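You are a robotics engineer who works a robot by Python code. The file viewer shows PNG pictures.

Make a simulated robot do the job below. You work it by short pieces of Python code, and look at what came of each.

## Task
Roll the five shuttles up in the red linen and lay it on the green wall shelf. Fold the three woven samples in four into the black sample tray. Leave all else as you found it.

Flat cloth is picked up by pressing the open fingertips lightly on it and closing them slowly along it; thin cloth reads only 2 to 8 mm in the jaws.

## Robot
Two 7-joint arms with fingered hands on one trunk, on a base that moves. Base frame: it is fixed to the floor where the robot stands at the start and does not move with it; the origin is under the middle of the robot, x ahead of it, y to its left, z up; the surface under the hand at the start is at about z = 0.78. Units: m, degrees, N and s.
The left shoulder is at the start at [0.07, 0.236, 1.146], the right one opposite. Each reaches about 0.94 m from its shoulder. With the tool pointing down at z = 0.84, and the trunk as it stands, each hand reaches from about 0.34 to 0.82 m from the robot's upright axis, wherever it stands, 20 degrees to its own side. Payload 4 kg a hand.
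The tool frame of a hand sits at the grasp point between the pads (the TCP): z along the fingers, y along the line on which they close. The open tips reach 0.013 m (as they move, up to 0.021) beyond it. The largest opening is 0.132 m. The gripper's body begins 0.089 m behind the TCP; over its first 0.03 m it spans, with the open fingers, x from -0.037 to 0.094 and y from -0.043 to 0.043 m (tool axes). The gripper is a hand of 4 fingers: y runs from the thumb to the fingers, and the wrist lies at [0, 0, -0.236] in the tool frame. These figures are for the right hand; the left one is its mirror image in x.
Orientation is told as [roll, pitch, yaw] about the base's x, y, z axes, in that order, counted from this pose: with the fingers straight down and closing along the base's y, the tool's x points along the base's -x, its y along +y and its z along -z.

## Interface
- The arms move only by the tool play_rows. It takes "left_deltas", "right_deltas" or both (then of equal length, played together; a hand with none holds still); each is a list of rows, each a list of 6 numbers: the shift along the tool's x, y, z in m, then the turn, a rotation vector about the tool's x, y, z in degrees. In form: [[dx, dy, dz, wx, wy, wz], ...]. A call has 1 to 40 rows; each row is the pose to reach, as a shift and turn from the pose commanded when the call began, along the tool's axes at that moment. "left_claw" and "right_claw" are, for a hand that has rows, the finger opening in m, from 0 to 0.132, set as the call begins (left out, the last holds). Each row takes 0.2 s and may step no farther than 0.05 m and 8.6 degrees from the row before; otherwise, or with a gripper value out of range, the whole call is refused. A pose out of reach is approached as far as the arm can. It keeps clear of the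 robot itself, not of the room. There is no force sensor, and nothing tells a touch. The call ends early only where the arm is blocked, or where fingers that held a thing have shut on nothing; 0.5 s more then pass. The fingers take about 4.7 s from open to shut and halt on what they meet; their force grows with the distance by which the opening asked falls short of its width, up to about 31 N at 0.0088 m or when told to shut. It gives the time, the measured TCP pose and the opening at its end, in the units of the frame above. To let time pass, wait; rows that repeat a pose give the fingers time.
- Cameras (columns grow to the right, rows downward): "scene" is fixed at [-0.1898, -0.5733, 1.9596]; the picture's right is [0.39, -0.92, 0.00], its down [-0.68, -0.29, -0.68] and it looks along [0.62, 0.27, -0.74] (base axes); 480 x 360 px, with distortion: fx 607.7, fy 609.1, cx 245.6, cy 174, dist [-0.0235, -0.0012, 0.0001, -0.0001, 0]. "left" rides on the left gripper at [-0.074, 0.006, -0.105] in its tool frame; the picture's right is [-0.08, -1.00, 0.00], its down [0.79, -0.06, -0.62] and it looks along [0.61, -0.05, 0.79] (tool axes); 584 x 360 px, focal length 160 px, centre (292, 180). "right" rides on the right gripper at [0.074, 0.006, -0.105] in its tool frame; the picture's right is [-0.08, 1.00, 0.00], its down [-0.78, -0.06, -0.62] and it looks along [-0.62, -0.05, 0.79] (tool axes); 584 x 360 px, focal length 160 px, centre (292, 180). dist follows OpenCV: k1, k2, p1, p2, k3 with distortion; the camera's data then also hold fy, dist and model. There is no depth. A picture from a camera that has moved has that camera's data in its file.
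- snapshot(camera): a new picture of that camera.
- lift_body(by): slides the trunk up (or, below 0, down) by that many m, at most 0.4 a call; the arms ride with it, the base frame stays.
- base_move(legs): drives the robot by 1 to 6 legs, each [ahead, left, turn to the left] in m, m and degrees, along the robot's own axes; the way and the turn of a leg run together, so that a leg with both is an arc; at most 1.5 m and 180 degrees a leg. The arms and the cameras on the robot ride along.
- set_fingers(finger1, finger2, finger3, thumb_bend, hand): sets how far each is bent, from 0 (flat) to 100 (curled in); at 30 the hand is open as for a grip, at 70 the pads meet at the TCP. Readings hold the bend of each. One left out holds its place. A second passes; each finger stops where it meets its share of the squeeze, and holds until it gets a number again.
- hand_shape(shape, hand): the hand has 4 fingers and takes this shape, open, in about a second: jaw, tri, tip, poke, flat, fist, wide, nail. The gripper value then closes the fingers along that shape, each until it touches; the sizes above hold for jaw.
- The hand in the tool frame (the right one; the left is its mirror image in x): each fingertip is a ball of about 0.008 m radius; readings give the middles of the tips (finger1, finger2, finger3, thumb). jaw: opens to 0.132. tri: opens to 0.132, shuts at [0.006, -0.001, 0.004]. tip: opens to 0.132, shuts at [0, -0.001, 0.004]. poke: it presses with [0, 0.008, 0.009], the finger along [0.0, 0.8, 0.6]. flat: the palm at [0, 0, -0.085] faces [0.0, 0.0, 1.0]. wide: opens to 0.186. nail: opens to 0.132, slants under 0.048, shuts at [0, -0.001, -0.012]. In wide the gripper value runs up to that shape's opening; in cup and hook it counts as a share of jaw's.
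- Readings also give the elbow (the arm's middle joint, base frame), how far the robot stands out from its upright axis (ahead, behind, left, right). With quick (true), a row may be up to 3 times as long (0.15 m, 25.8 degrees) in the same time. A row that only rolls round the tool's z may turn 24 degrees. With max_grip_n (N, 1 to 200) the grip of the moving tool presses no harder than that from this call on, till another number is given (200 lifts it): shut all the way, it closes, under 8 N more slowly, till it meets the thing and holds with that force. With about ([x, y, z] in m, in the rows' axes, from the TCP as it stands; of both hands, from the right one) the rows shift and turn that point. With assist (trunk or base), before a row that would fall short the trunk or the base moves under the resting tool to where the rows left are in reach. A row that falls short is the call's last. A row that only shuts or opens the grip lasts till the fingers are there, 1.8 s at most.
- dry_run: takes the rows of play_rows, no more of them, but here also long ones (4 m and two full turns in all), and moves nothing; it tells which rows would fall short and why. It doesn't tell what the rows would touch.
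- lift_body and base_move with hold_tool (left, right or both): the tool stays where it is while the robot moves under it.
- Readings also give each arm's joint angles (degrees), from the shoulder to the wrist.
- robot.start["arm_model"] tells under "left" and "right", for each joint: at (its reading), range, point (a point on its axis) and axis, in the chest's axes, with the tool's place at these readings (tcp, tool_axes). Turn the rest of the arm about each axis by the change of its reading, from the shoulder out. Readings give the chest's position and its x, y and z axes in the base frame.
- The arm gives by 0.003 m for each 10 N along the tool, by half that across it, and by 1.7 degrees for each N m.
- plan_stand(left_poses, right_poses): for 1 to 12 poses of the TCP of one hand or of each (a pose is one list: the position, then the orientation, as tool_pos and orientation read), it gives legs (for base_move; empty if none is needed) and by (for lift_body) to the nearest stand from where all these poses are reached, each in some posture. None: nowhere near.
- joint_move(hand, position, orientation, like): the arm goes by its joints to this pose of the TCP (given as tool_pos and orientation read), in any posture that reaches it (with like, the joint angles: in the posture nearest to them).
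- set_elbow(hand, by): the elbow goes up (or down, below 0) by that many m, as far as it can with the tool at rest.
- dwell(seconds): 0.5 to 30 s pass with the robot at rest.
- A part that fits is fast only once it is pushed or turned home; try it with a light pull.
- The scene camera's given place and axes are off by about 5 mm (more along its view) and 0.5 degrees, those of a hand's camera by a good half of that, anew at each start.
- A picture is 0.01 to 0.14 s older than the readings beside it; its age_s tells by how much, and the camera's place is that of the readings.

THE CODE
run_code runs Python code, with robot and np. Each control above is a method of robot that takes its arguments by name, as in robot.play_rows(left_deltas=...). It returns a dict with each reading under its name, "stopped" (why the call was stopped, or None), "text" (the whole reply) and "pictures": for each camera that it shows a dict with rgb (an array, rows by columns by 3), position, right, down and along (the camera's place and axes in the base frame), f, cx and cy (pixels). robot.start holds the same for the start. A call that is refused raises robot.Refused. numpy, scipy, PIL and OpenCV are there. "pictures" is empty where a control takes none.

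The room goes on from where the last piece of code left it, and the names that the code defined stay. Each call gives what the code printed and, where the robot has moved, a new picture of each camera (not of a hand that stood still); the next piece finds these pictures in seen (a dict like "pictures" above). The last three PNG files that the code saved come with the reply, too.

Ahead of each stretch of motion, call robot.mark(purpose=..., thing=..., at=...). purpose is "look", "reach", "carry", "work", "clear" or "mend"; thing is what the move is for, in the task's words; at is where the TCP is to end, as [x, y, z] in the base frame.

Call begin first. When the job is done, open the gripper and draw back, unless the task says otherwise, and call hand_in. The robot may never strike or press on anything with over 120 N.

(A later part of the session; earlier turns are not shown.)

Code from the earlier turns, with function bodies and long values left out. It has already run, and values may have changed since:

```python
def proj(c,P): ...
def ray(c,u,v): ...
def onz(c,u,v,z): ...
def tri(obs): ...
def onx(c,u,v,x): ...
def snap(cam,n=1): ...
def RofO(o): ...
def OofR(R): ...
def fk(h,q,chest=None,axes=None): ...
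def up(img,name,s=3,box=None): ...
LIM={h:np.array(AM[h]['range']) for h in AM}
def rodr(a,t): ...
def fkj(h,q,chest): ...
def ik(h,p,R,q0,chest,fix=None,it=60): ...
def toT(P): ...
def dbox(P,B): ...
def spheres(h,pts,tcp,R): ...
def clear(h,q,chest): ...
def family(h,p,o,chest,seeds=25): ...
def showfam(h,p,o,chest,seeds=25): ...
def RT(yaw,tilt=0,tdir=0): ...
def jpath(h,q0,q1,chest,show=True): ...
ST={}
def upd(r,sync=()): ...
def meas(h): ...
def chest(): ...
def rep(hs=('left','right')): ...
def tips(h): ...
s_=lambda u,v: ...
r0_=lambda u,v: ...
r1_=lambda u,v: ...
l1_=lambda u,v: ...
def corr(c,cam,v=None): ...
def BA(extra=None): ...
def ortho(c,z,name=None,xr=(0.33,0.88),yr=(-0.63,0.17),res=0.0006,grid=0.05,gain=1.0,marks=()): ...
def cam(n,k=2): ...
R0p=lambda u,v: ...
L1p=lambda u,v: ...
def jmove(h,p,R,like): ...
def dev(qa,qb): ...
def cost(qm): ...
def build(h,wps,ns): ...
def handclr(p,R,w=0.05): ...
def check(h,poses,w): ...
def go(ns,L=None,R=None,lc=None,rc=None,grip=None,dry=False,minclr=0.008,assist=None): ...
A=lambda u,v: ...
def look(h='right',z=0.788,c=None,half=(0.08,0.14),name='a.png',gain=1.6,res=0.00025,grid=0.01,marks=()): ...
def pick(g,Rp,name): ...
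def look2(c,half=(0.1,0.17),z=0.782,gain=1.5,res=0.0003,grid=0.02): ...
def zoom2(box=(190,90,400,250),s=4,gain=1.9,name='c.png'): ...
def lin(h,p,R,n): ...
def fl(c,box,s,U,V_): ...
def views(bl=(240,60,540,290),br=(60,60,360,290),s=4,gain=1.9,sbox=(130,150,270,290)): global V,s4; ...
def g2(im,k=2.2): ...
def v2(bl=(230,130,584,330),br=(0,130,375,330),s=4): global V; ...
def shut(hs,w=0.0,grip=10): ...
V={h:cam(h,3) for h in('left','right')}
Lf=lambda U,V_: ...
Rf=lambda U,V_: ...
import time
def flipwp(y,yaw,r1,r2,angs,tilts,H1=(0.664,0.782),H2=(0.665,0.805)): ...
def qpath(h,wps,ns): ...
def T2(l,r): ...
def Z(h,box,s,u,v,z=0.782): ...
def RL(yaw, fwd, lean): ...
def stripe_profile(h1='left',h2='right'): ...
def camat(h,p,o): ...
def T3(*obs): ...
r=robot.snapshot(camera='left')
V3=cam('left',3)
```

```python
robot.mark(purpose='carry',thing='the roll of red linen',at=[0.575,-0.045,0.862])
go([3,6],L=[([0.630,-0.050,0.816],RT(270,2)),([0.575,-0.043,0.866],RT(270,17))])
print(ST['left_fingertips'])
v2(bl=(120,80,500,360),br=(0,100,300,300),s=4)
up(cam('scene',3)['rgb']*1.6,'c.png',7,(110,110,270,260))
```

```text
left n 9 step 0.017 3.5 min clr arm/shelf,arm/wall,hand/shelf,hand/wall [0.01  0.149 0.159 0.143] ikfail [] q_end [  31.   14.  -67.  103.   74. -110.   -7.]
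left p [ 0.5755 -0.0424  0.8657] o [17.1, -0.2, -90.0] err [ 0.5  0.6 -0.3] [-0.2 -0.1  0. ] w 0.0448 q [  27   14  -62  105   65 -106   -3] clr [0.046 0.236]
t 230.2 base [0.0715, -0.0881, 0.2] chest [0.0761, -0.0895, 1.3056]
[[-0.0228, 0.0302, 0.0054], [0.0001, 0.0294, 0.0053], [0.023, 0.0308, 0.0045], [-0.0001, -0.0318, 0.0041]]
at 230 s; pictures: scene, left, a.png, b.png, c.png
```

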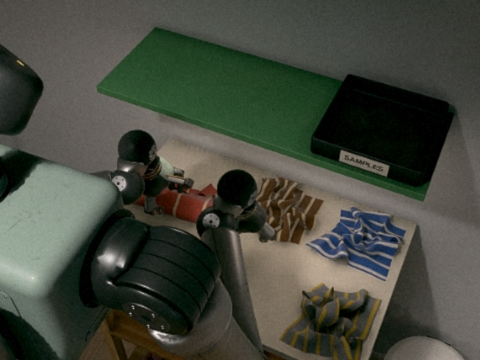

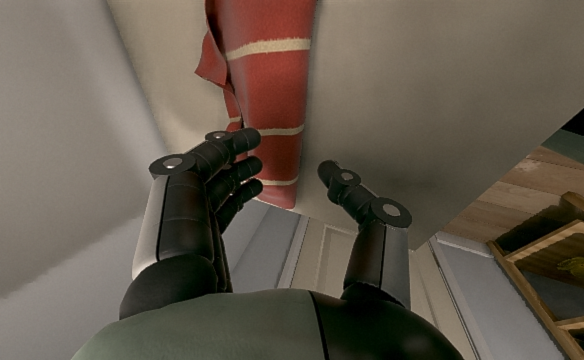

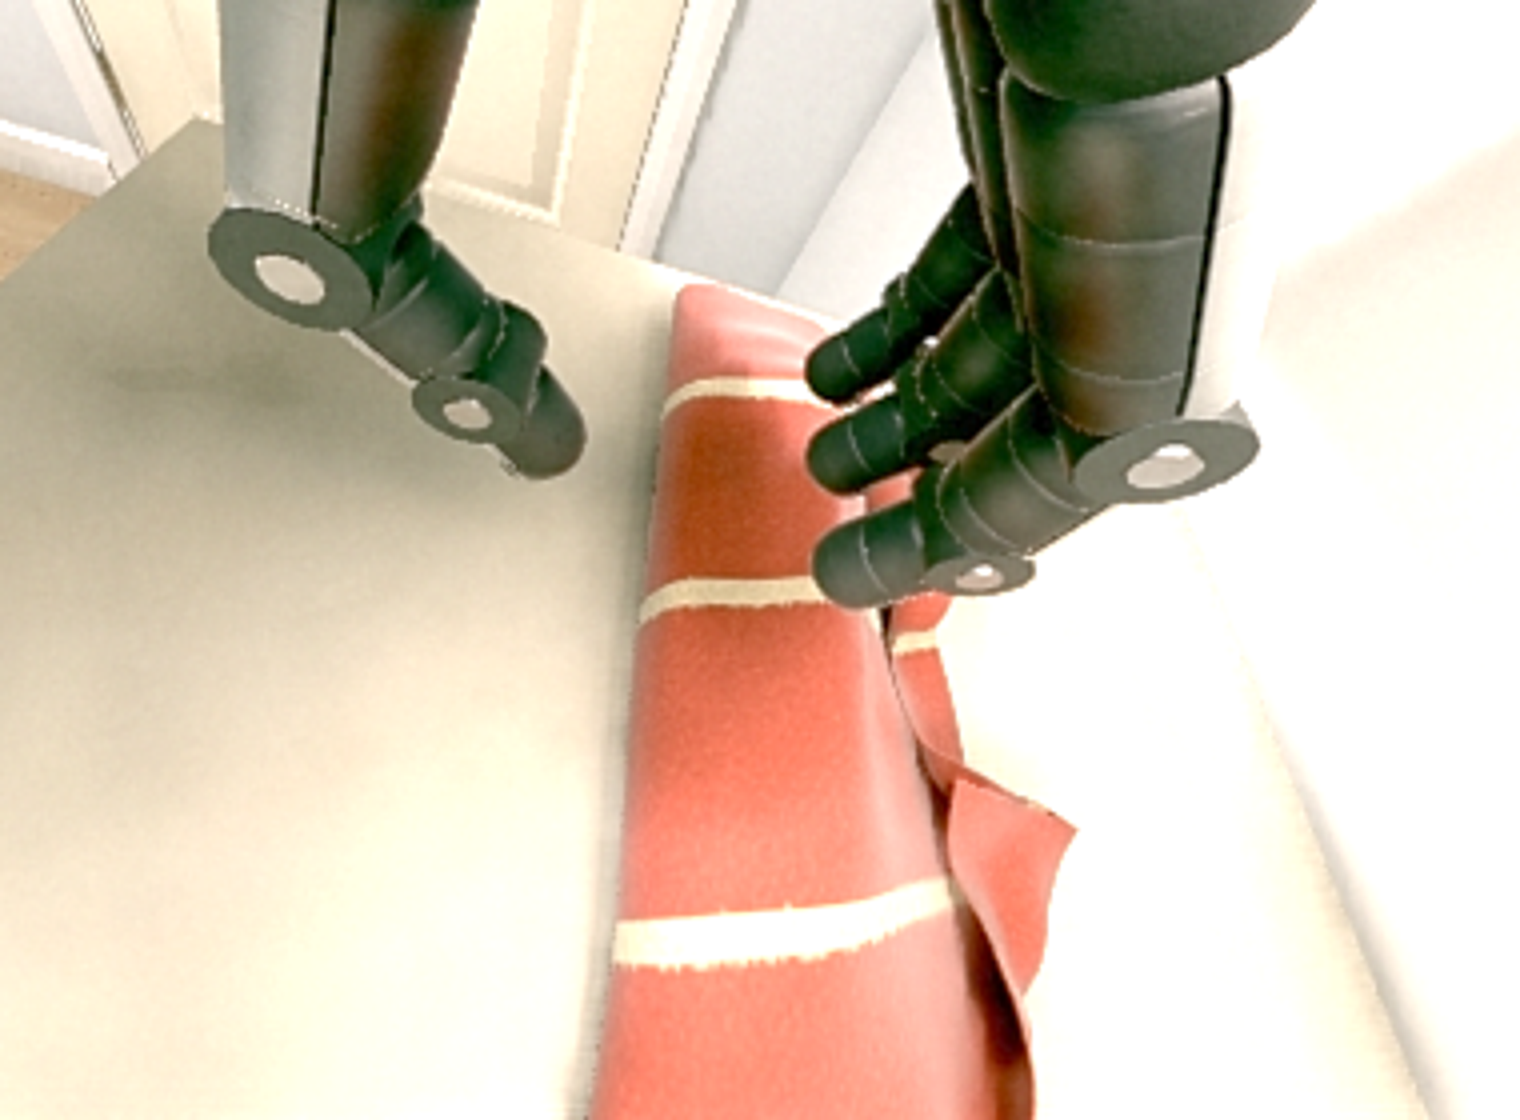

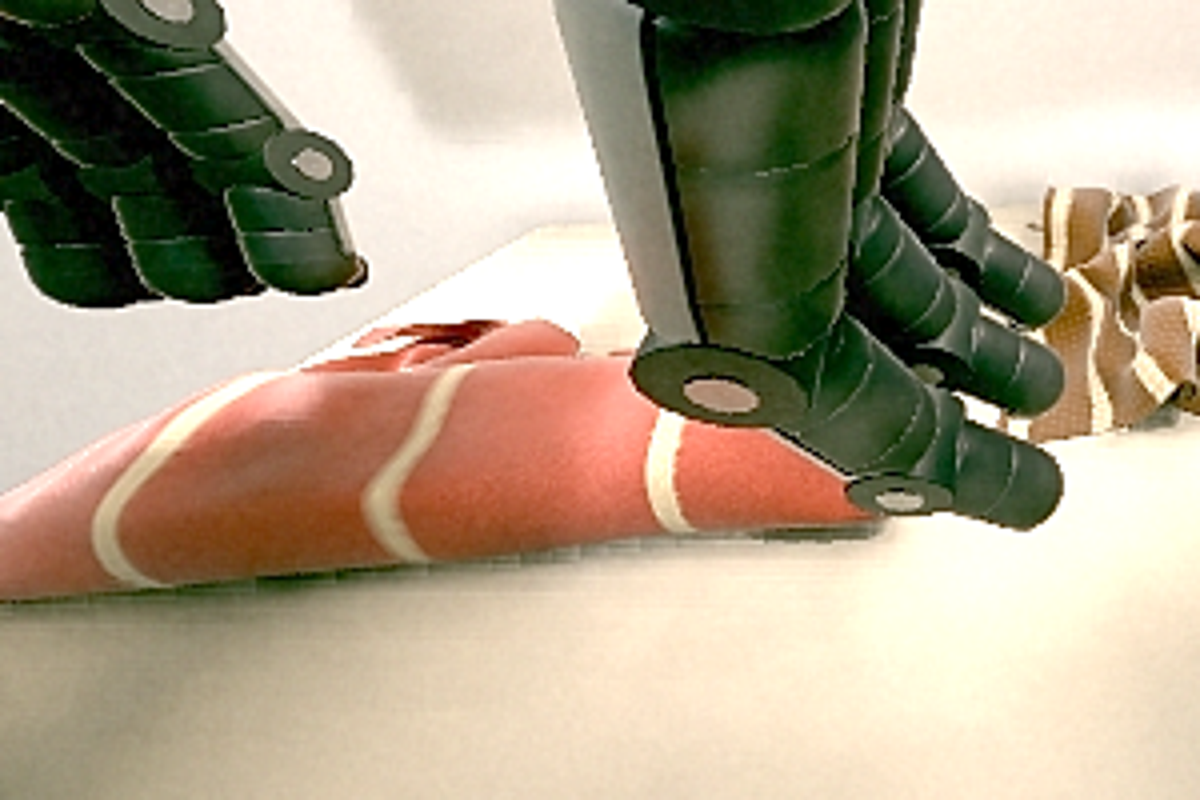

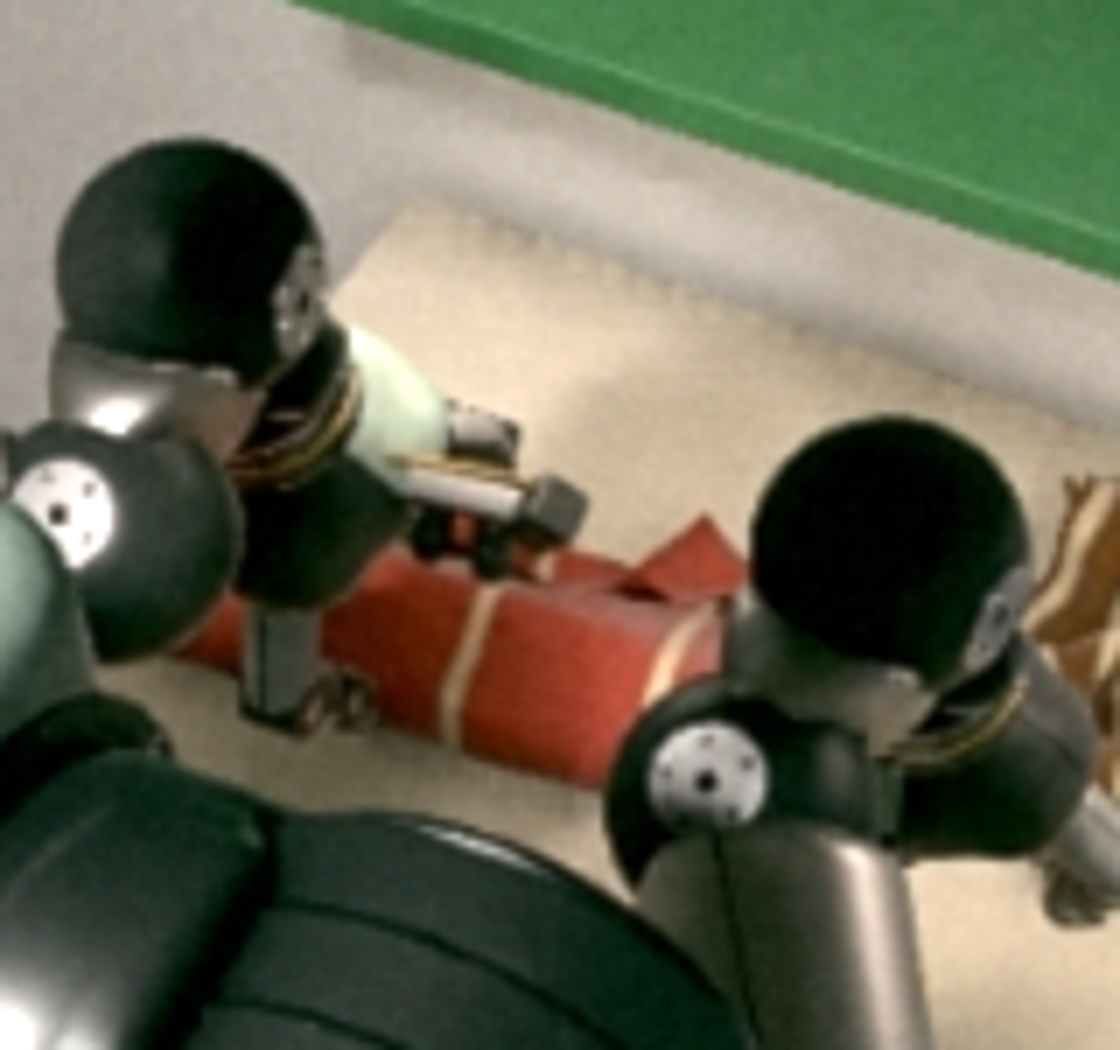

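```python
V3=cam('left',3); V['left']=V3
ortho(V3,0.795,'a.png',xr=(0.54,0.76),yr=(-0.20,0.12),res=0.0003,grid=0.01,gain=1.7,marks=list(tips('left')))
print(V3['position'])
BLn=(120,80); BRn=(0,100)
print('near s1',T3(fl(V3,BLn,4,664,418),fl(V['right'],BRn,4,100,520)))
print('near s2',T3(fl(V3,BLn,4,642,612),fl(V['right'],BRn,4,380,500)))
print('near s3',T3(fl(V3,BLn,4,616,945),fl(V['right'],BRn,4,660,470)))
```

```text
[ 0.54867074 -0.1138135   0.96560061]
near s1 (array([ 0.5797, -0.0026,  0.8139]), array([0.0013, 0.0013]))
near s2 (array([ 0.583 , -0.0601,  0.8085]), array([0.0033, 0.0033]))
near s3 (array([ 0.5884, -0.1254,  0.804 ]), array([0.0052, 0.0052]))
at 230 s; pictures: a.png
```

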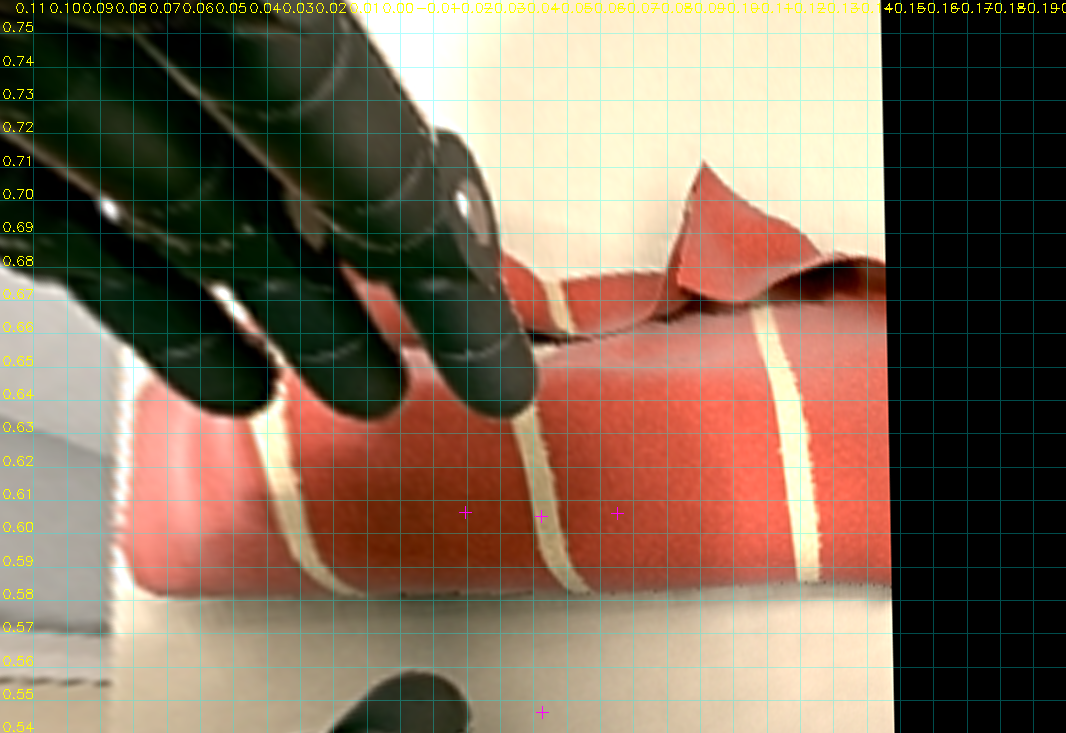

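```python
robot.mark(purpose='mend',thing='the roll of red linen',at=[0.6095,-0.049,0.797])
go([4,2,3],L=[([0.603,-0.049,0.833],RT(270,4)),([0.606,-0.049,0.816],RT(270)),([0.610,-0.049,0.7972],RT(270))],lc=0.071)
shut(['left'],0.02,grip=10)
w0=ST['left_gripper_width']
time.sleep(1.0)
V3=cam('left',2)
up(g2(V3['rgb'],2.2)[::-1,::-1],'a.png',4.5,(170,80,460,360))
up(g2(cam('right',2)['rgb'],2.6)[::-1,::-1],'b.png',6,(0,120,240,240))
```

```text
left n 9 step 0.015 4.3 min clr arm/shelf,arm/wall,hand/shelf,hand/wall [0.007 0.173 0.164 0.161] ikfail [] q_end [  26.   -5.  -40.   74.   60. -105.  -21.]
Traceback (most recent call last):
  File "code119", line 2, in <module>
    go([4,2,3],L=[([0.603,-0.049,0.833],RT(270,4)),([0.606,-0.049,0.816],RT(270)),([0.610,-0.049,0.7972],RT(270))],lc=0.071)
    ~~^^^^^^^^^^^^^^^^^^^^^^^^^^^^^^^^^^^^^^^^^^^^^^^^^^^^^^^^^^^^^^^^^^^^^^^^^^^^^^^^^^^^^^^^^^^^^^^^^^^^^^^^^^^^^^^^^^^^^^
  File "code19", line 40, in go
    if not okk: raise RuntimeError('plan not ok, nothing moved')
                ^^^^^^^^^^^^^^^^^^^^^^^^^^^^^^^^^^^^^^^^^^^^^^^^
RuntimeError: plan not ok, nothing moved
at 230 s; pictures: scene
```

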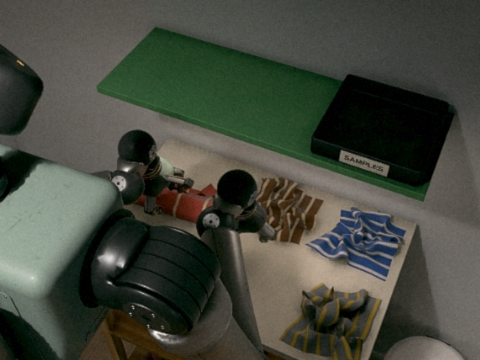

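```python
go([4,2,3],L=[([0.602,-0.049,0.833],RT(270,8)),([0.606,-0.049,0.816],RT(270,1)),([0.610,-0.049,0.7972],RT(270))],lc=0.071)
shut(['left'],0.02,grip=10)
time.sleep(1.0)
V3=cam('left',2)
up(g2(V3['rgb'],2.2)[::-1,::-1],'a.png',4.5,(170,80,460,360))
up(g2(cam('right',2)['rgb'],2.6)[::-1,::-1],'b.png',6,(0,120,240,240))
```

```text
left n 9 step 0.014 4.0 min clr arm/shelf,arm/wall,hand/shelf,hand/wall [0.016 0.173 0.163 0.161] ikfail [] q_end [  26.   -5.  -40.   74.   60. -105.  -21.]
left p [ 0.6108 -0.0498  0.7985] o [0.1, -0.3, -90.2] err [ 0.8 -0.8  1.3] [-0.3 -0.1 -0.2] w 0.0711 q [  26   -5  -39   75   58 -105  -20] clr [0.042 0.174]
t 232.5 base [0.0715, -0.0881, 0.2] chest [0.0761, -0.0899, 1.3057]
left p [ 0.6097 -0.0491  0.7975] o [-0.3, -0.1, -90.1] err [-0.3 -0.1  0.3] [-0.1  0.3 -0.1] w 0.0502 q [  26   -5  -39   75   58 -105  -20] clr [0.042 0.175]
t 234.0 base [0.0715, -0.0881, 0.2] chest [0.0759, -0.0899, 1.3058]
[[-0.0233, 0.0319, 0.005], [-0.0006, 0.0326, 0.005], [0.0236, 0.0308, 0.0053], [0.0, -0.0373, 0.0041]]
at 236 s; pictures: scene, left, a.png, b.png
```

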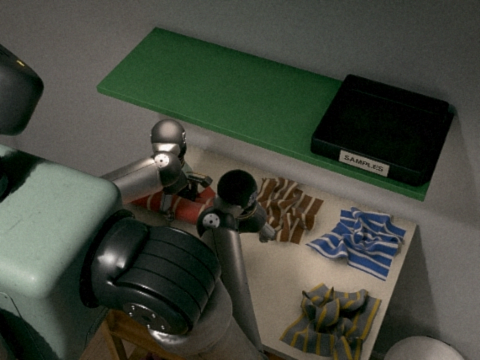

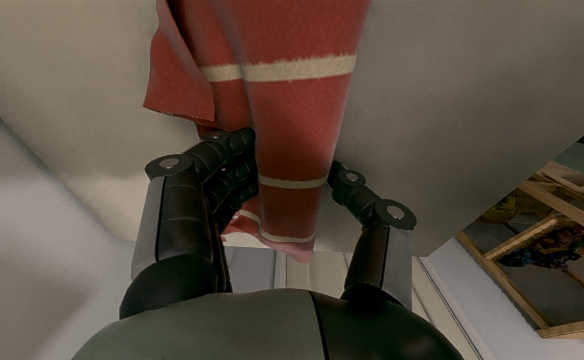

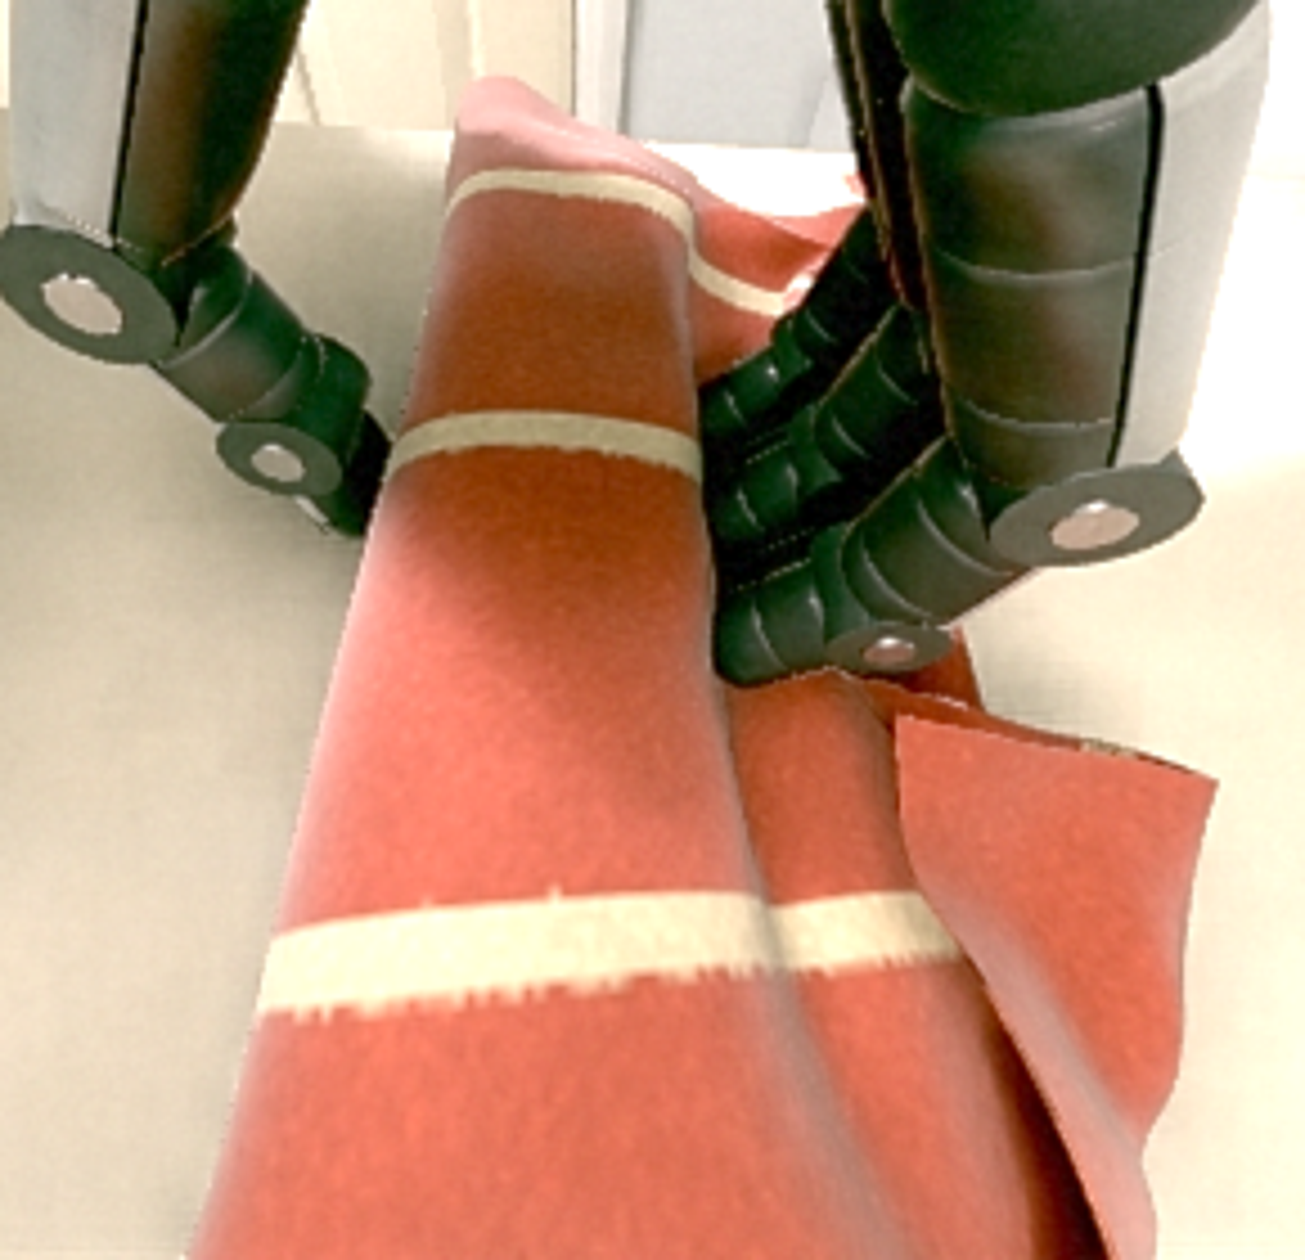

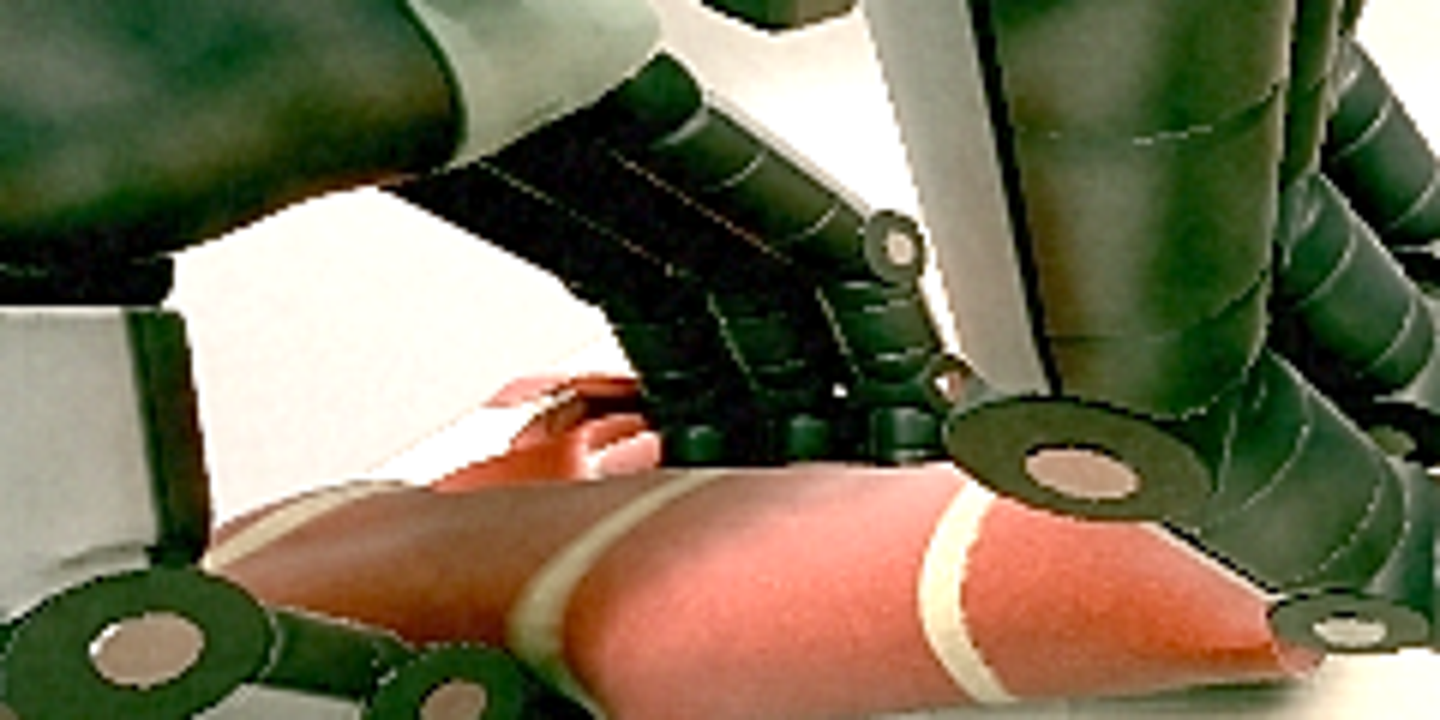

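```python
robot.mark(purpose='carry',thing='the roll of red linen',at=[0.56,-0.043,0.875])
go([3,5],L=[([0.606,-0.049,0.816],RT(270,2)),([0.56,-0.043,0.875],RT(270,15))])
print(ST['left_fingertips'])
v2(bl=(120,80,500,360),br=(0,100,300,300),s=4)
up(cam('scene',3)['rgb']*1.6,'c.png',7,(110,110,270,260))
```

```text
left n 8 step 0.020 3.6 min clr arm/shelf,arm/wall,hand/shelf,hand/wall [0.012 0.174 0.151 0.172] ikfail [] q_end [  29.   15.  -63.  107.   63. -111.    1.]
STOPPED: stopped in row 7 (left hand): the held thing left the tool; the commanded pose is now the measured one
left p [ 0.5755 -0.0445  0.8586] o [11.1, -0.1, -89.9] err [ 15.5  -1.5 -16.4] [-0.1  3.9  0.1] w 0.0319 q [  27   10  -58  100   65 -111   -7] clr [0.024 0.227]
t 237.4 base [0.0715, -0.0881, 0.2] chest [0.076, -0.0894, 1.3057]
t: 237.4
left_tool_pos: [0.5755, -0.0445, 0.8586]
left_orientation: [11.1, -0.1, -89.9]
left_gripper_width: 0.0319
left_shape: jaw
left_bend: [60.0, 60.0, 61.0, 60.0]
left_fingertips: [[-0.0227, 0.025, 0.0055], [0.0002, 0.0242, 0.0053], [0.0229, 0.0239, 0.0044], [0.0, -0.0256, 0.0038]]
left_joint angles: [27.3, 10.5, -58.0, 99.7, 64.6, -111.3, -6.6]
left_elbow: [0.3151, 0.1851, 1.0061]
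right_tool_
Traceback (most recent call last):
  File "code121", line 2, in <module>
    go([3,5],L=[([0.606,-0.049,0.816],RT(270,2)),([0.56,-0.043,0.875],RT(270,15))])
    ~~^^^^^^^^^^^^^^^^^^^^^^^^^^^^^^^^^^^^^^^^^^^^^^^^^^^^^^^^^^^^^^^^^^^^^^^^^^^^^
  File "code19", line 47, in go
    print(r['text'][:400]); raise RuntimeError('stopped')
                            ^^^^^^^^^^^^^^^^^^^^^^^^^^^^^
RuntimeError: stopped
at 237 s; pictures: scene, left
```

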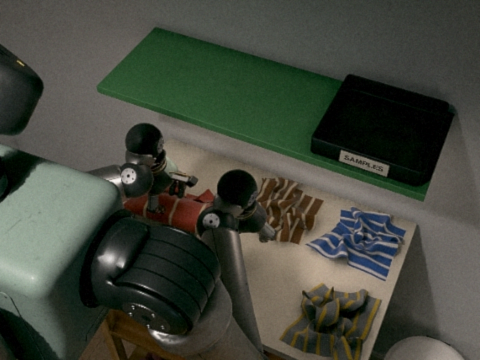

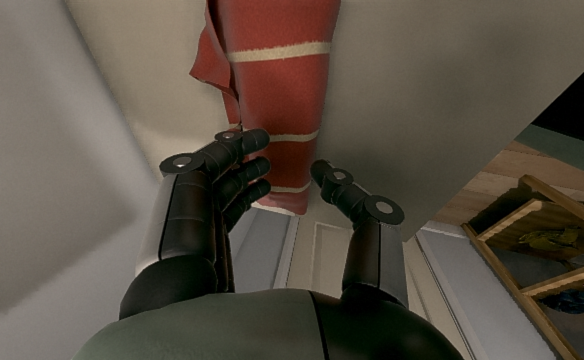

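```python
upd({},sync=('left',))
v2(bl=(120,80,500,360),br=(0,100,300,300),s=4)
ortho(V['left'],0.795,'c.png',xr=(0.52,0.74),yr=(-0.20,0.12),res=0.0003,grid=0.01,gain=1.7,marks=list(tips('left')))
print(V['left']['position'])
```

```text
[ 0.55938922 -0.11610735  0.9604427 ]
at 240 s; pictures: a.png, b.png, c.png
```

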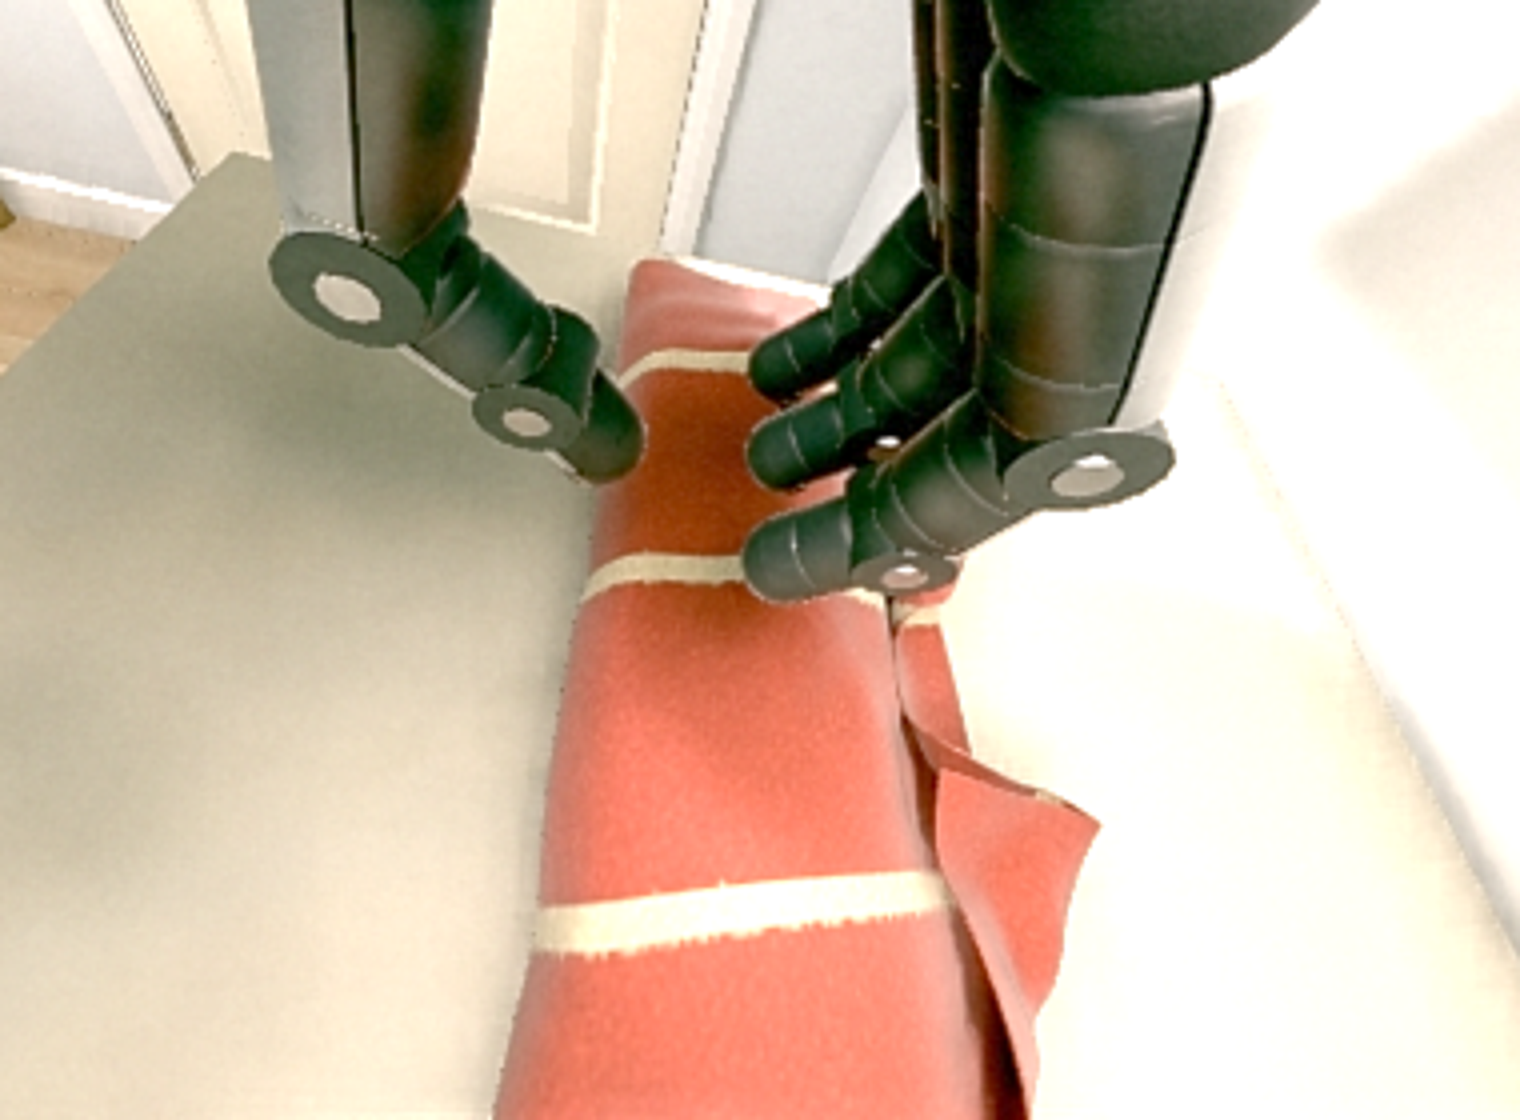

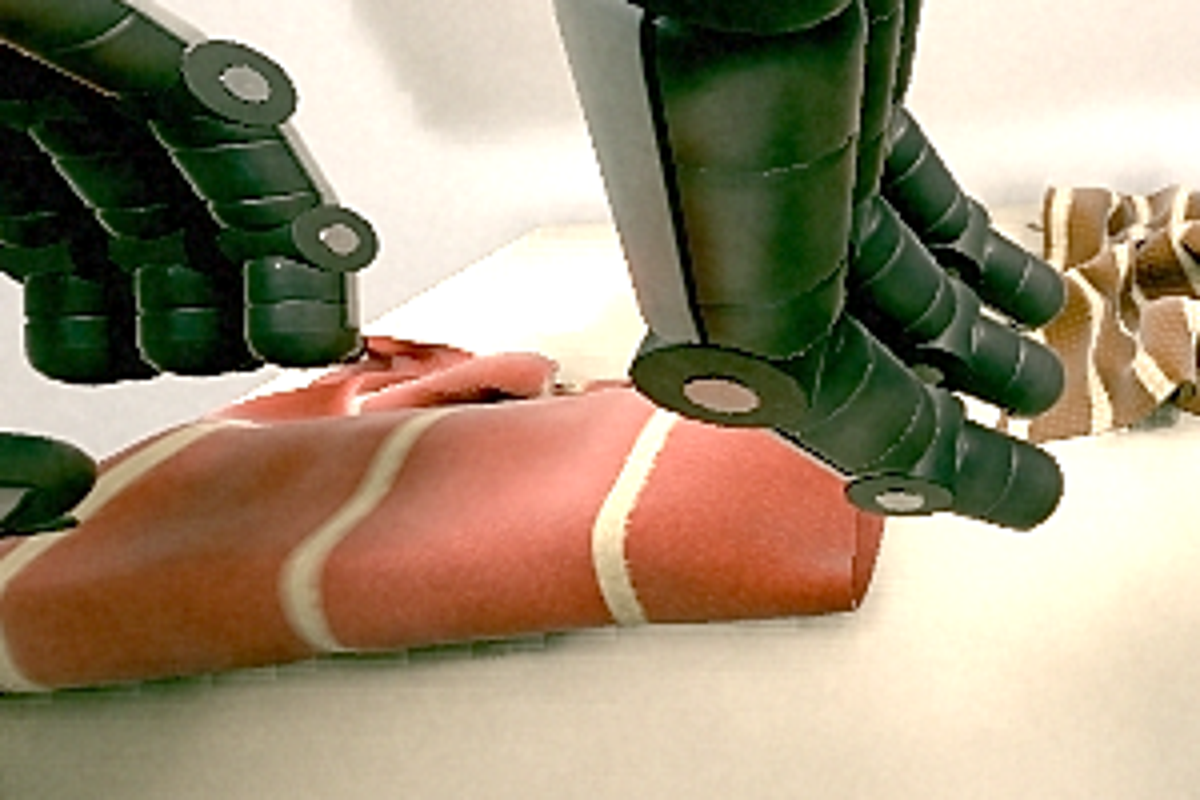

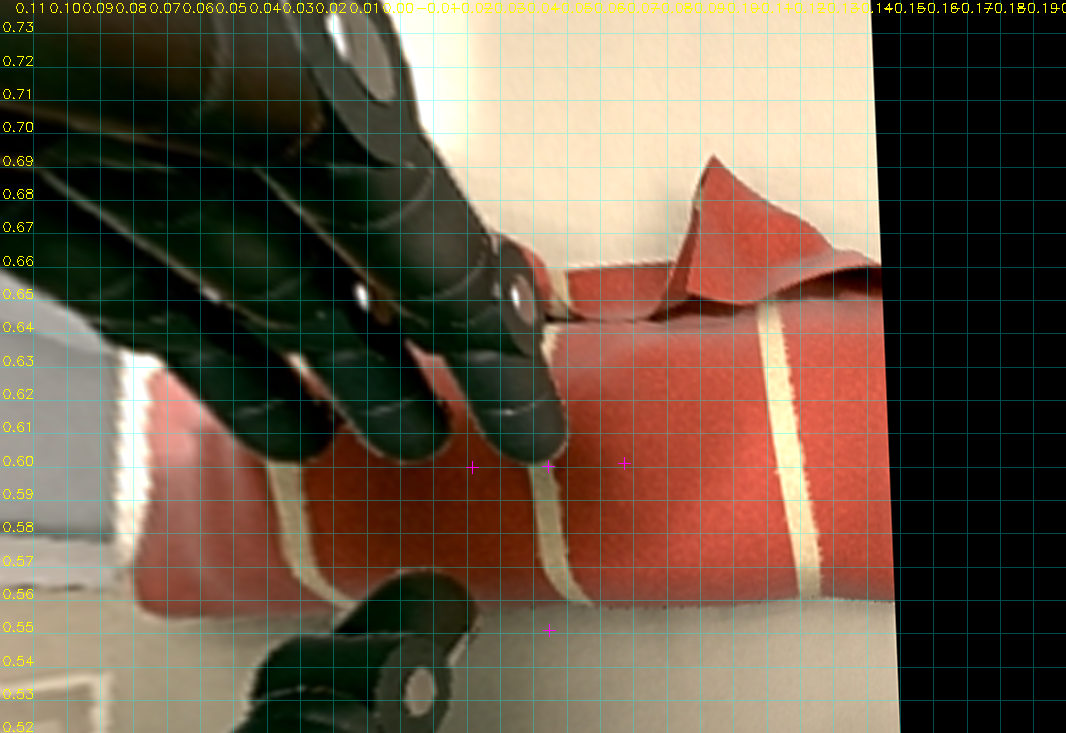

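```python
robot.mark(purpose='mend',thing='the roll of red linen',at=[0.592,-0.049,0.796])
go([7,2,2],L=[([0.588,-0.049,0.826],RT(270,5)),([0.590,-0.049,0.812],RT(270)),([0.5925,-0.049,0.7985],RT(270))],lc=0.081,grip=25)
print(tips('left'))
V3=cam('left',2)
up(g2(V3['rgb'],2.2)[::-1,::-1],'a.png',4.5,(170,80,460,360))
```

```text
left n 11 step 0.009 2.9 min clr arm/shelf,arm/wall,hand/shelf,hand/wall [0.019 0.191 0.17  0.174] ikfail [] q_end [  25.   -2.  -44.   78.   62. -108.  -19.]
left p [ 0.5919 -0.0491  0.7986] o [0.1, 0.1, -90.0] err [-0.6 -0.1  0.1] [ 0.1 -0.1 -0. ] w 0.0796 q [  25   -2  -43   79   61 -108  -18] clr [0.042 0.193]
t 242.7 base [0.0715, -0.0881, 0.2] chest [0.0761, -0.0899, 1.3057]
[[ 0.64130952 -0.07169052  0.79314679]
 [ 0.63930865 -0.04969142  0.7936817 ]
 [ 0.6399097  -0.02579041  0.79312446]
 [ 0.54130706 -0.04789287  0.79451379]]
at 243 s; pictures: scene, left, a.png
```

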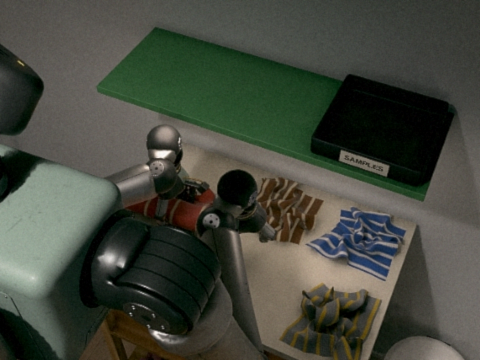

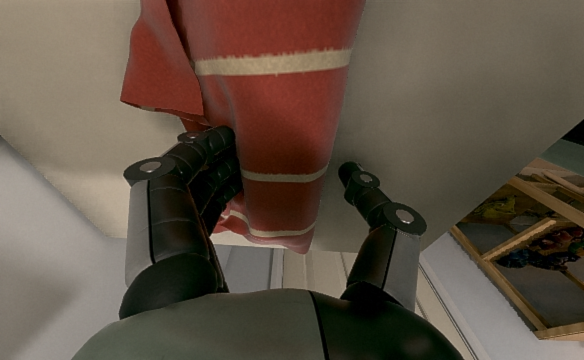

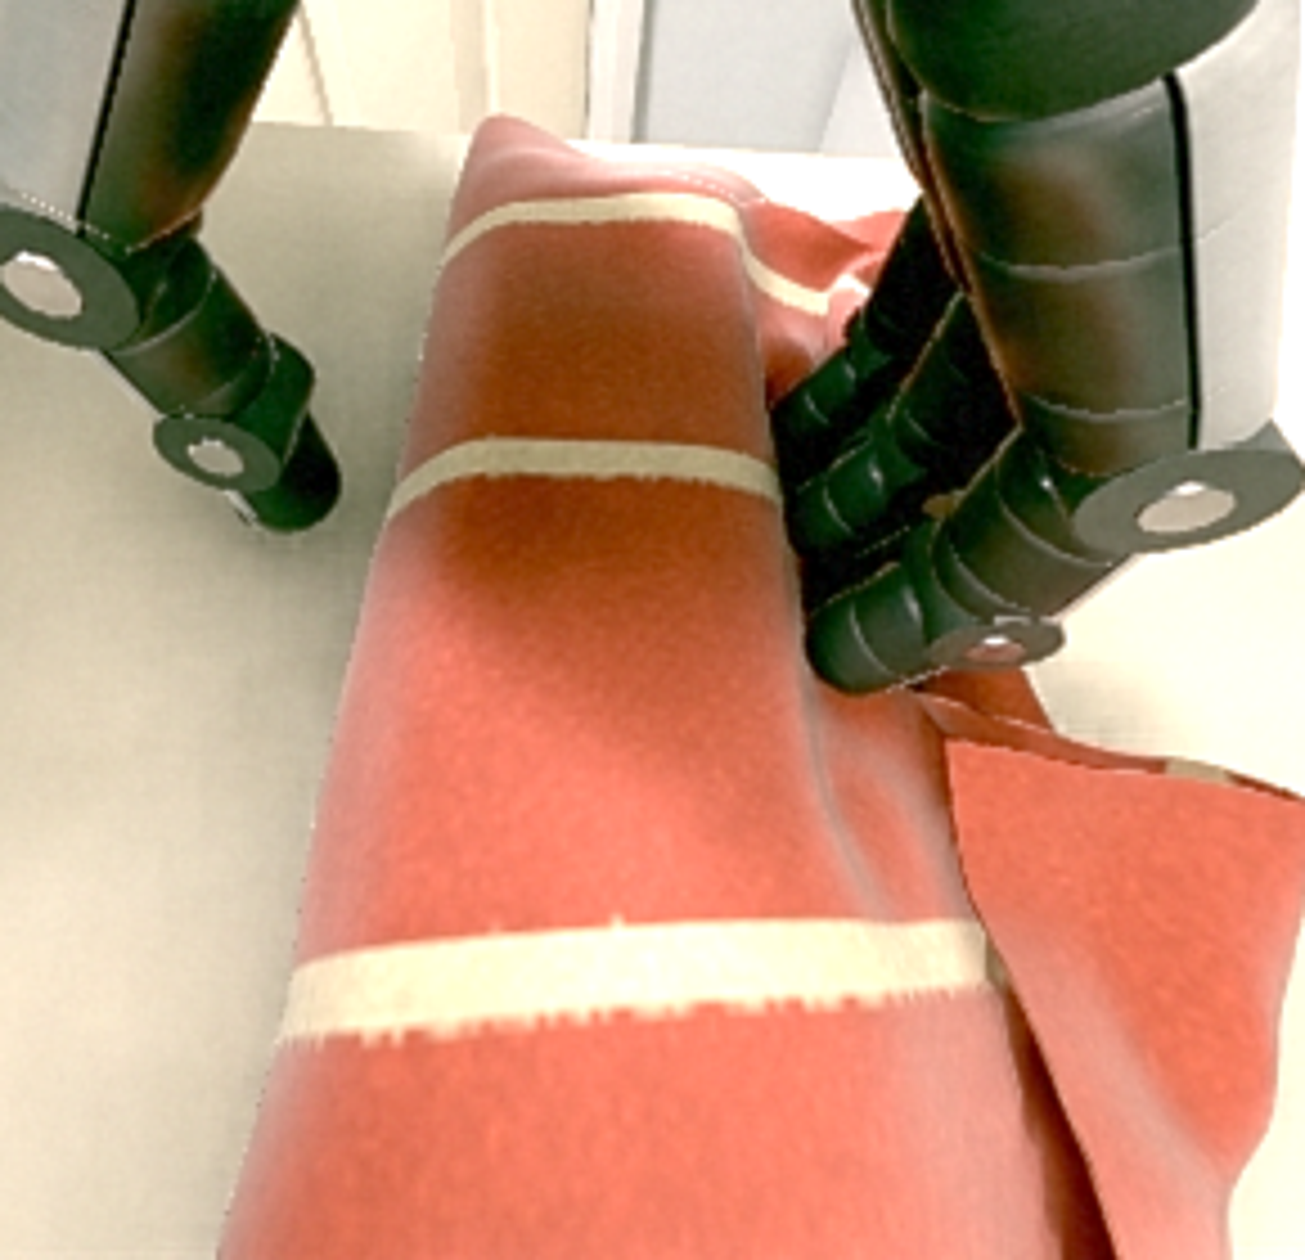

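```python
go([1],L=[([0.593,-0.049,0.7945],RT(270))])
robot.mark(purpose='work',thing='the roll of red linen',at=[0.593,-0.049,0.795])
shut(['left'],0.0,grip=25)
for i in range(3):
    w=ST['left_gripper_width']; shut(['left'],0.0,grip=25)
    if abs(ST['left_gripper_width']-w)<0.0012: break
V3=cam('left',2)
up(g2(V3['rgb'],2.2)[::-1,::-1],'a.png',4.5,(170,80,460,360))
up(g2(cam('right',2)['rgb'],2.6)[::-1,::-1],'b.png',6,(0,100,240,240))
up(cam('scene',3)['rgb']*1.6,'c.png',7,(110,110,270,260))
```

```text
left n 1 step 0.004 0.0 min clr arm/shelf,arm/wall,hand/shelf,hand/wall [0.049 0.19  0.241 0.174] ikfail [] q_end [  25.   -3.  -43.   78.   61. -107.  -19.]
left p [ 0.5925 -0.0492  0.7951] o [0.1, 0.1, -90.0] err [-0.5 -0.2  0.6] [ 0.1 -0.1 -0. ] w 0.0796 q [  24   -2  -43   79   61 -107  -19] clr [0.045 0.192]
t 243.4 base [0.0715, -0.0881, 0.2] chest [0.0762, -0.0899, 1.3057]
left p [ 0.5924 -0.0487  0.7952] o [0.1, 0.2, -90.0] err [-0.6  0.3  0.7] [ 0.2 -0.1 -0. ] w 0.0476 q [  24   -2  -43   79   60 -107  -19] clr [0.045 0.192]
t 247.7 base [0.0715, -0.0881, 0.2] chest [0.0761, -0.0898, 1.3056]
[[-0.0236, 0.0171, 0.0061], [0.0004, 0.0197, 0.0058], [0.0229, 0.0167, 0.0052], [0.0003, -0.0528, 0.0034]]
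left p [ 0.5925 -0.0487  0.7951] o [0.1, 0.1, -90.0] err [-0.5  0.3  0.6] [ 0.1 -0.1 -0. ] w 0.0476 q [  24   -2  -43   79   60 -107  -19] clr [0.045 0.192]
t 248.0 base [0.0715, -0.0881, 0.2] chest [0.0762, -0.0898, 1.3056]
[[-0.0236, 0.0171, 0.0061], [0.0004, 0.0197, 0.0058], [0.0229, 0.0167, 0.0052], [0.0003, -0.0528, 0.0034]]
at 248 s; pictures: scene, left, a.png, b.png, c.png
```

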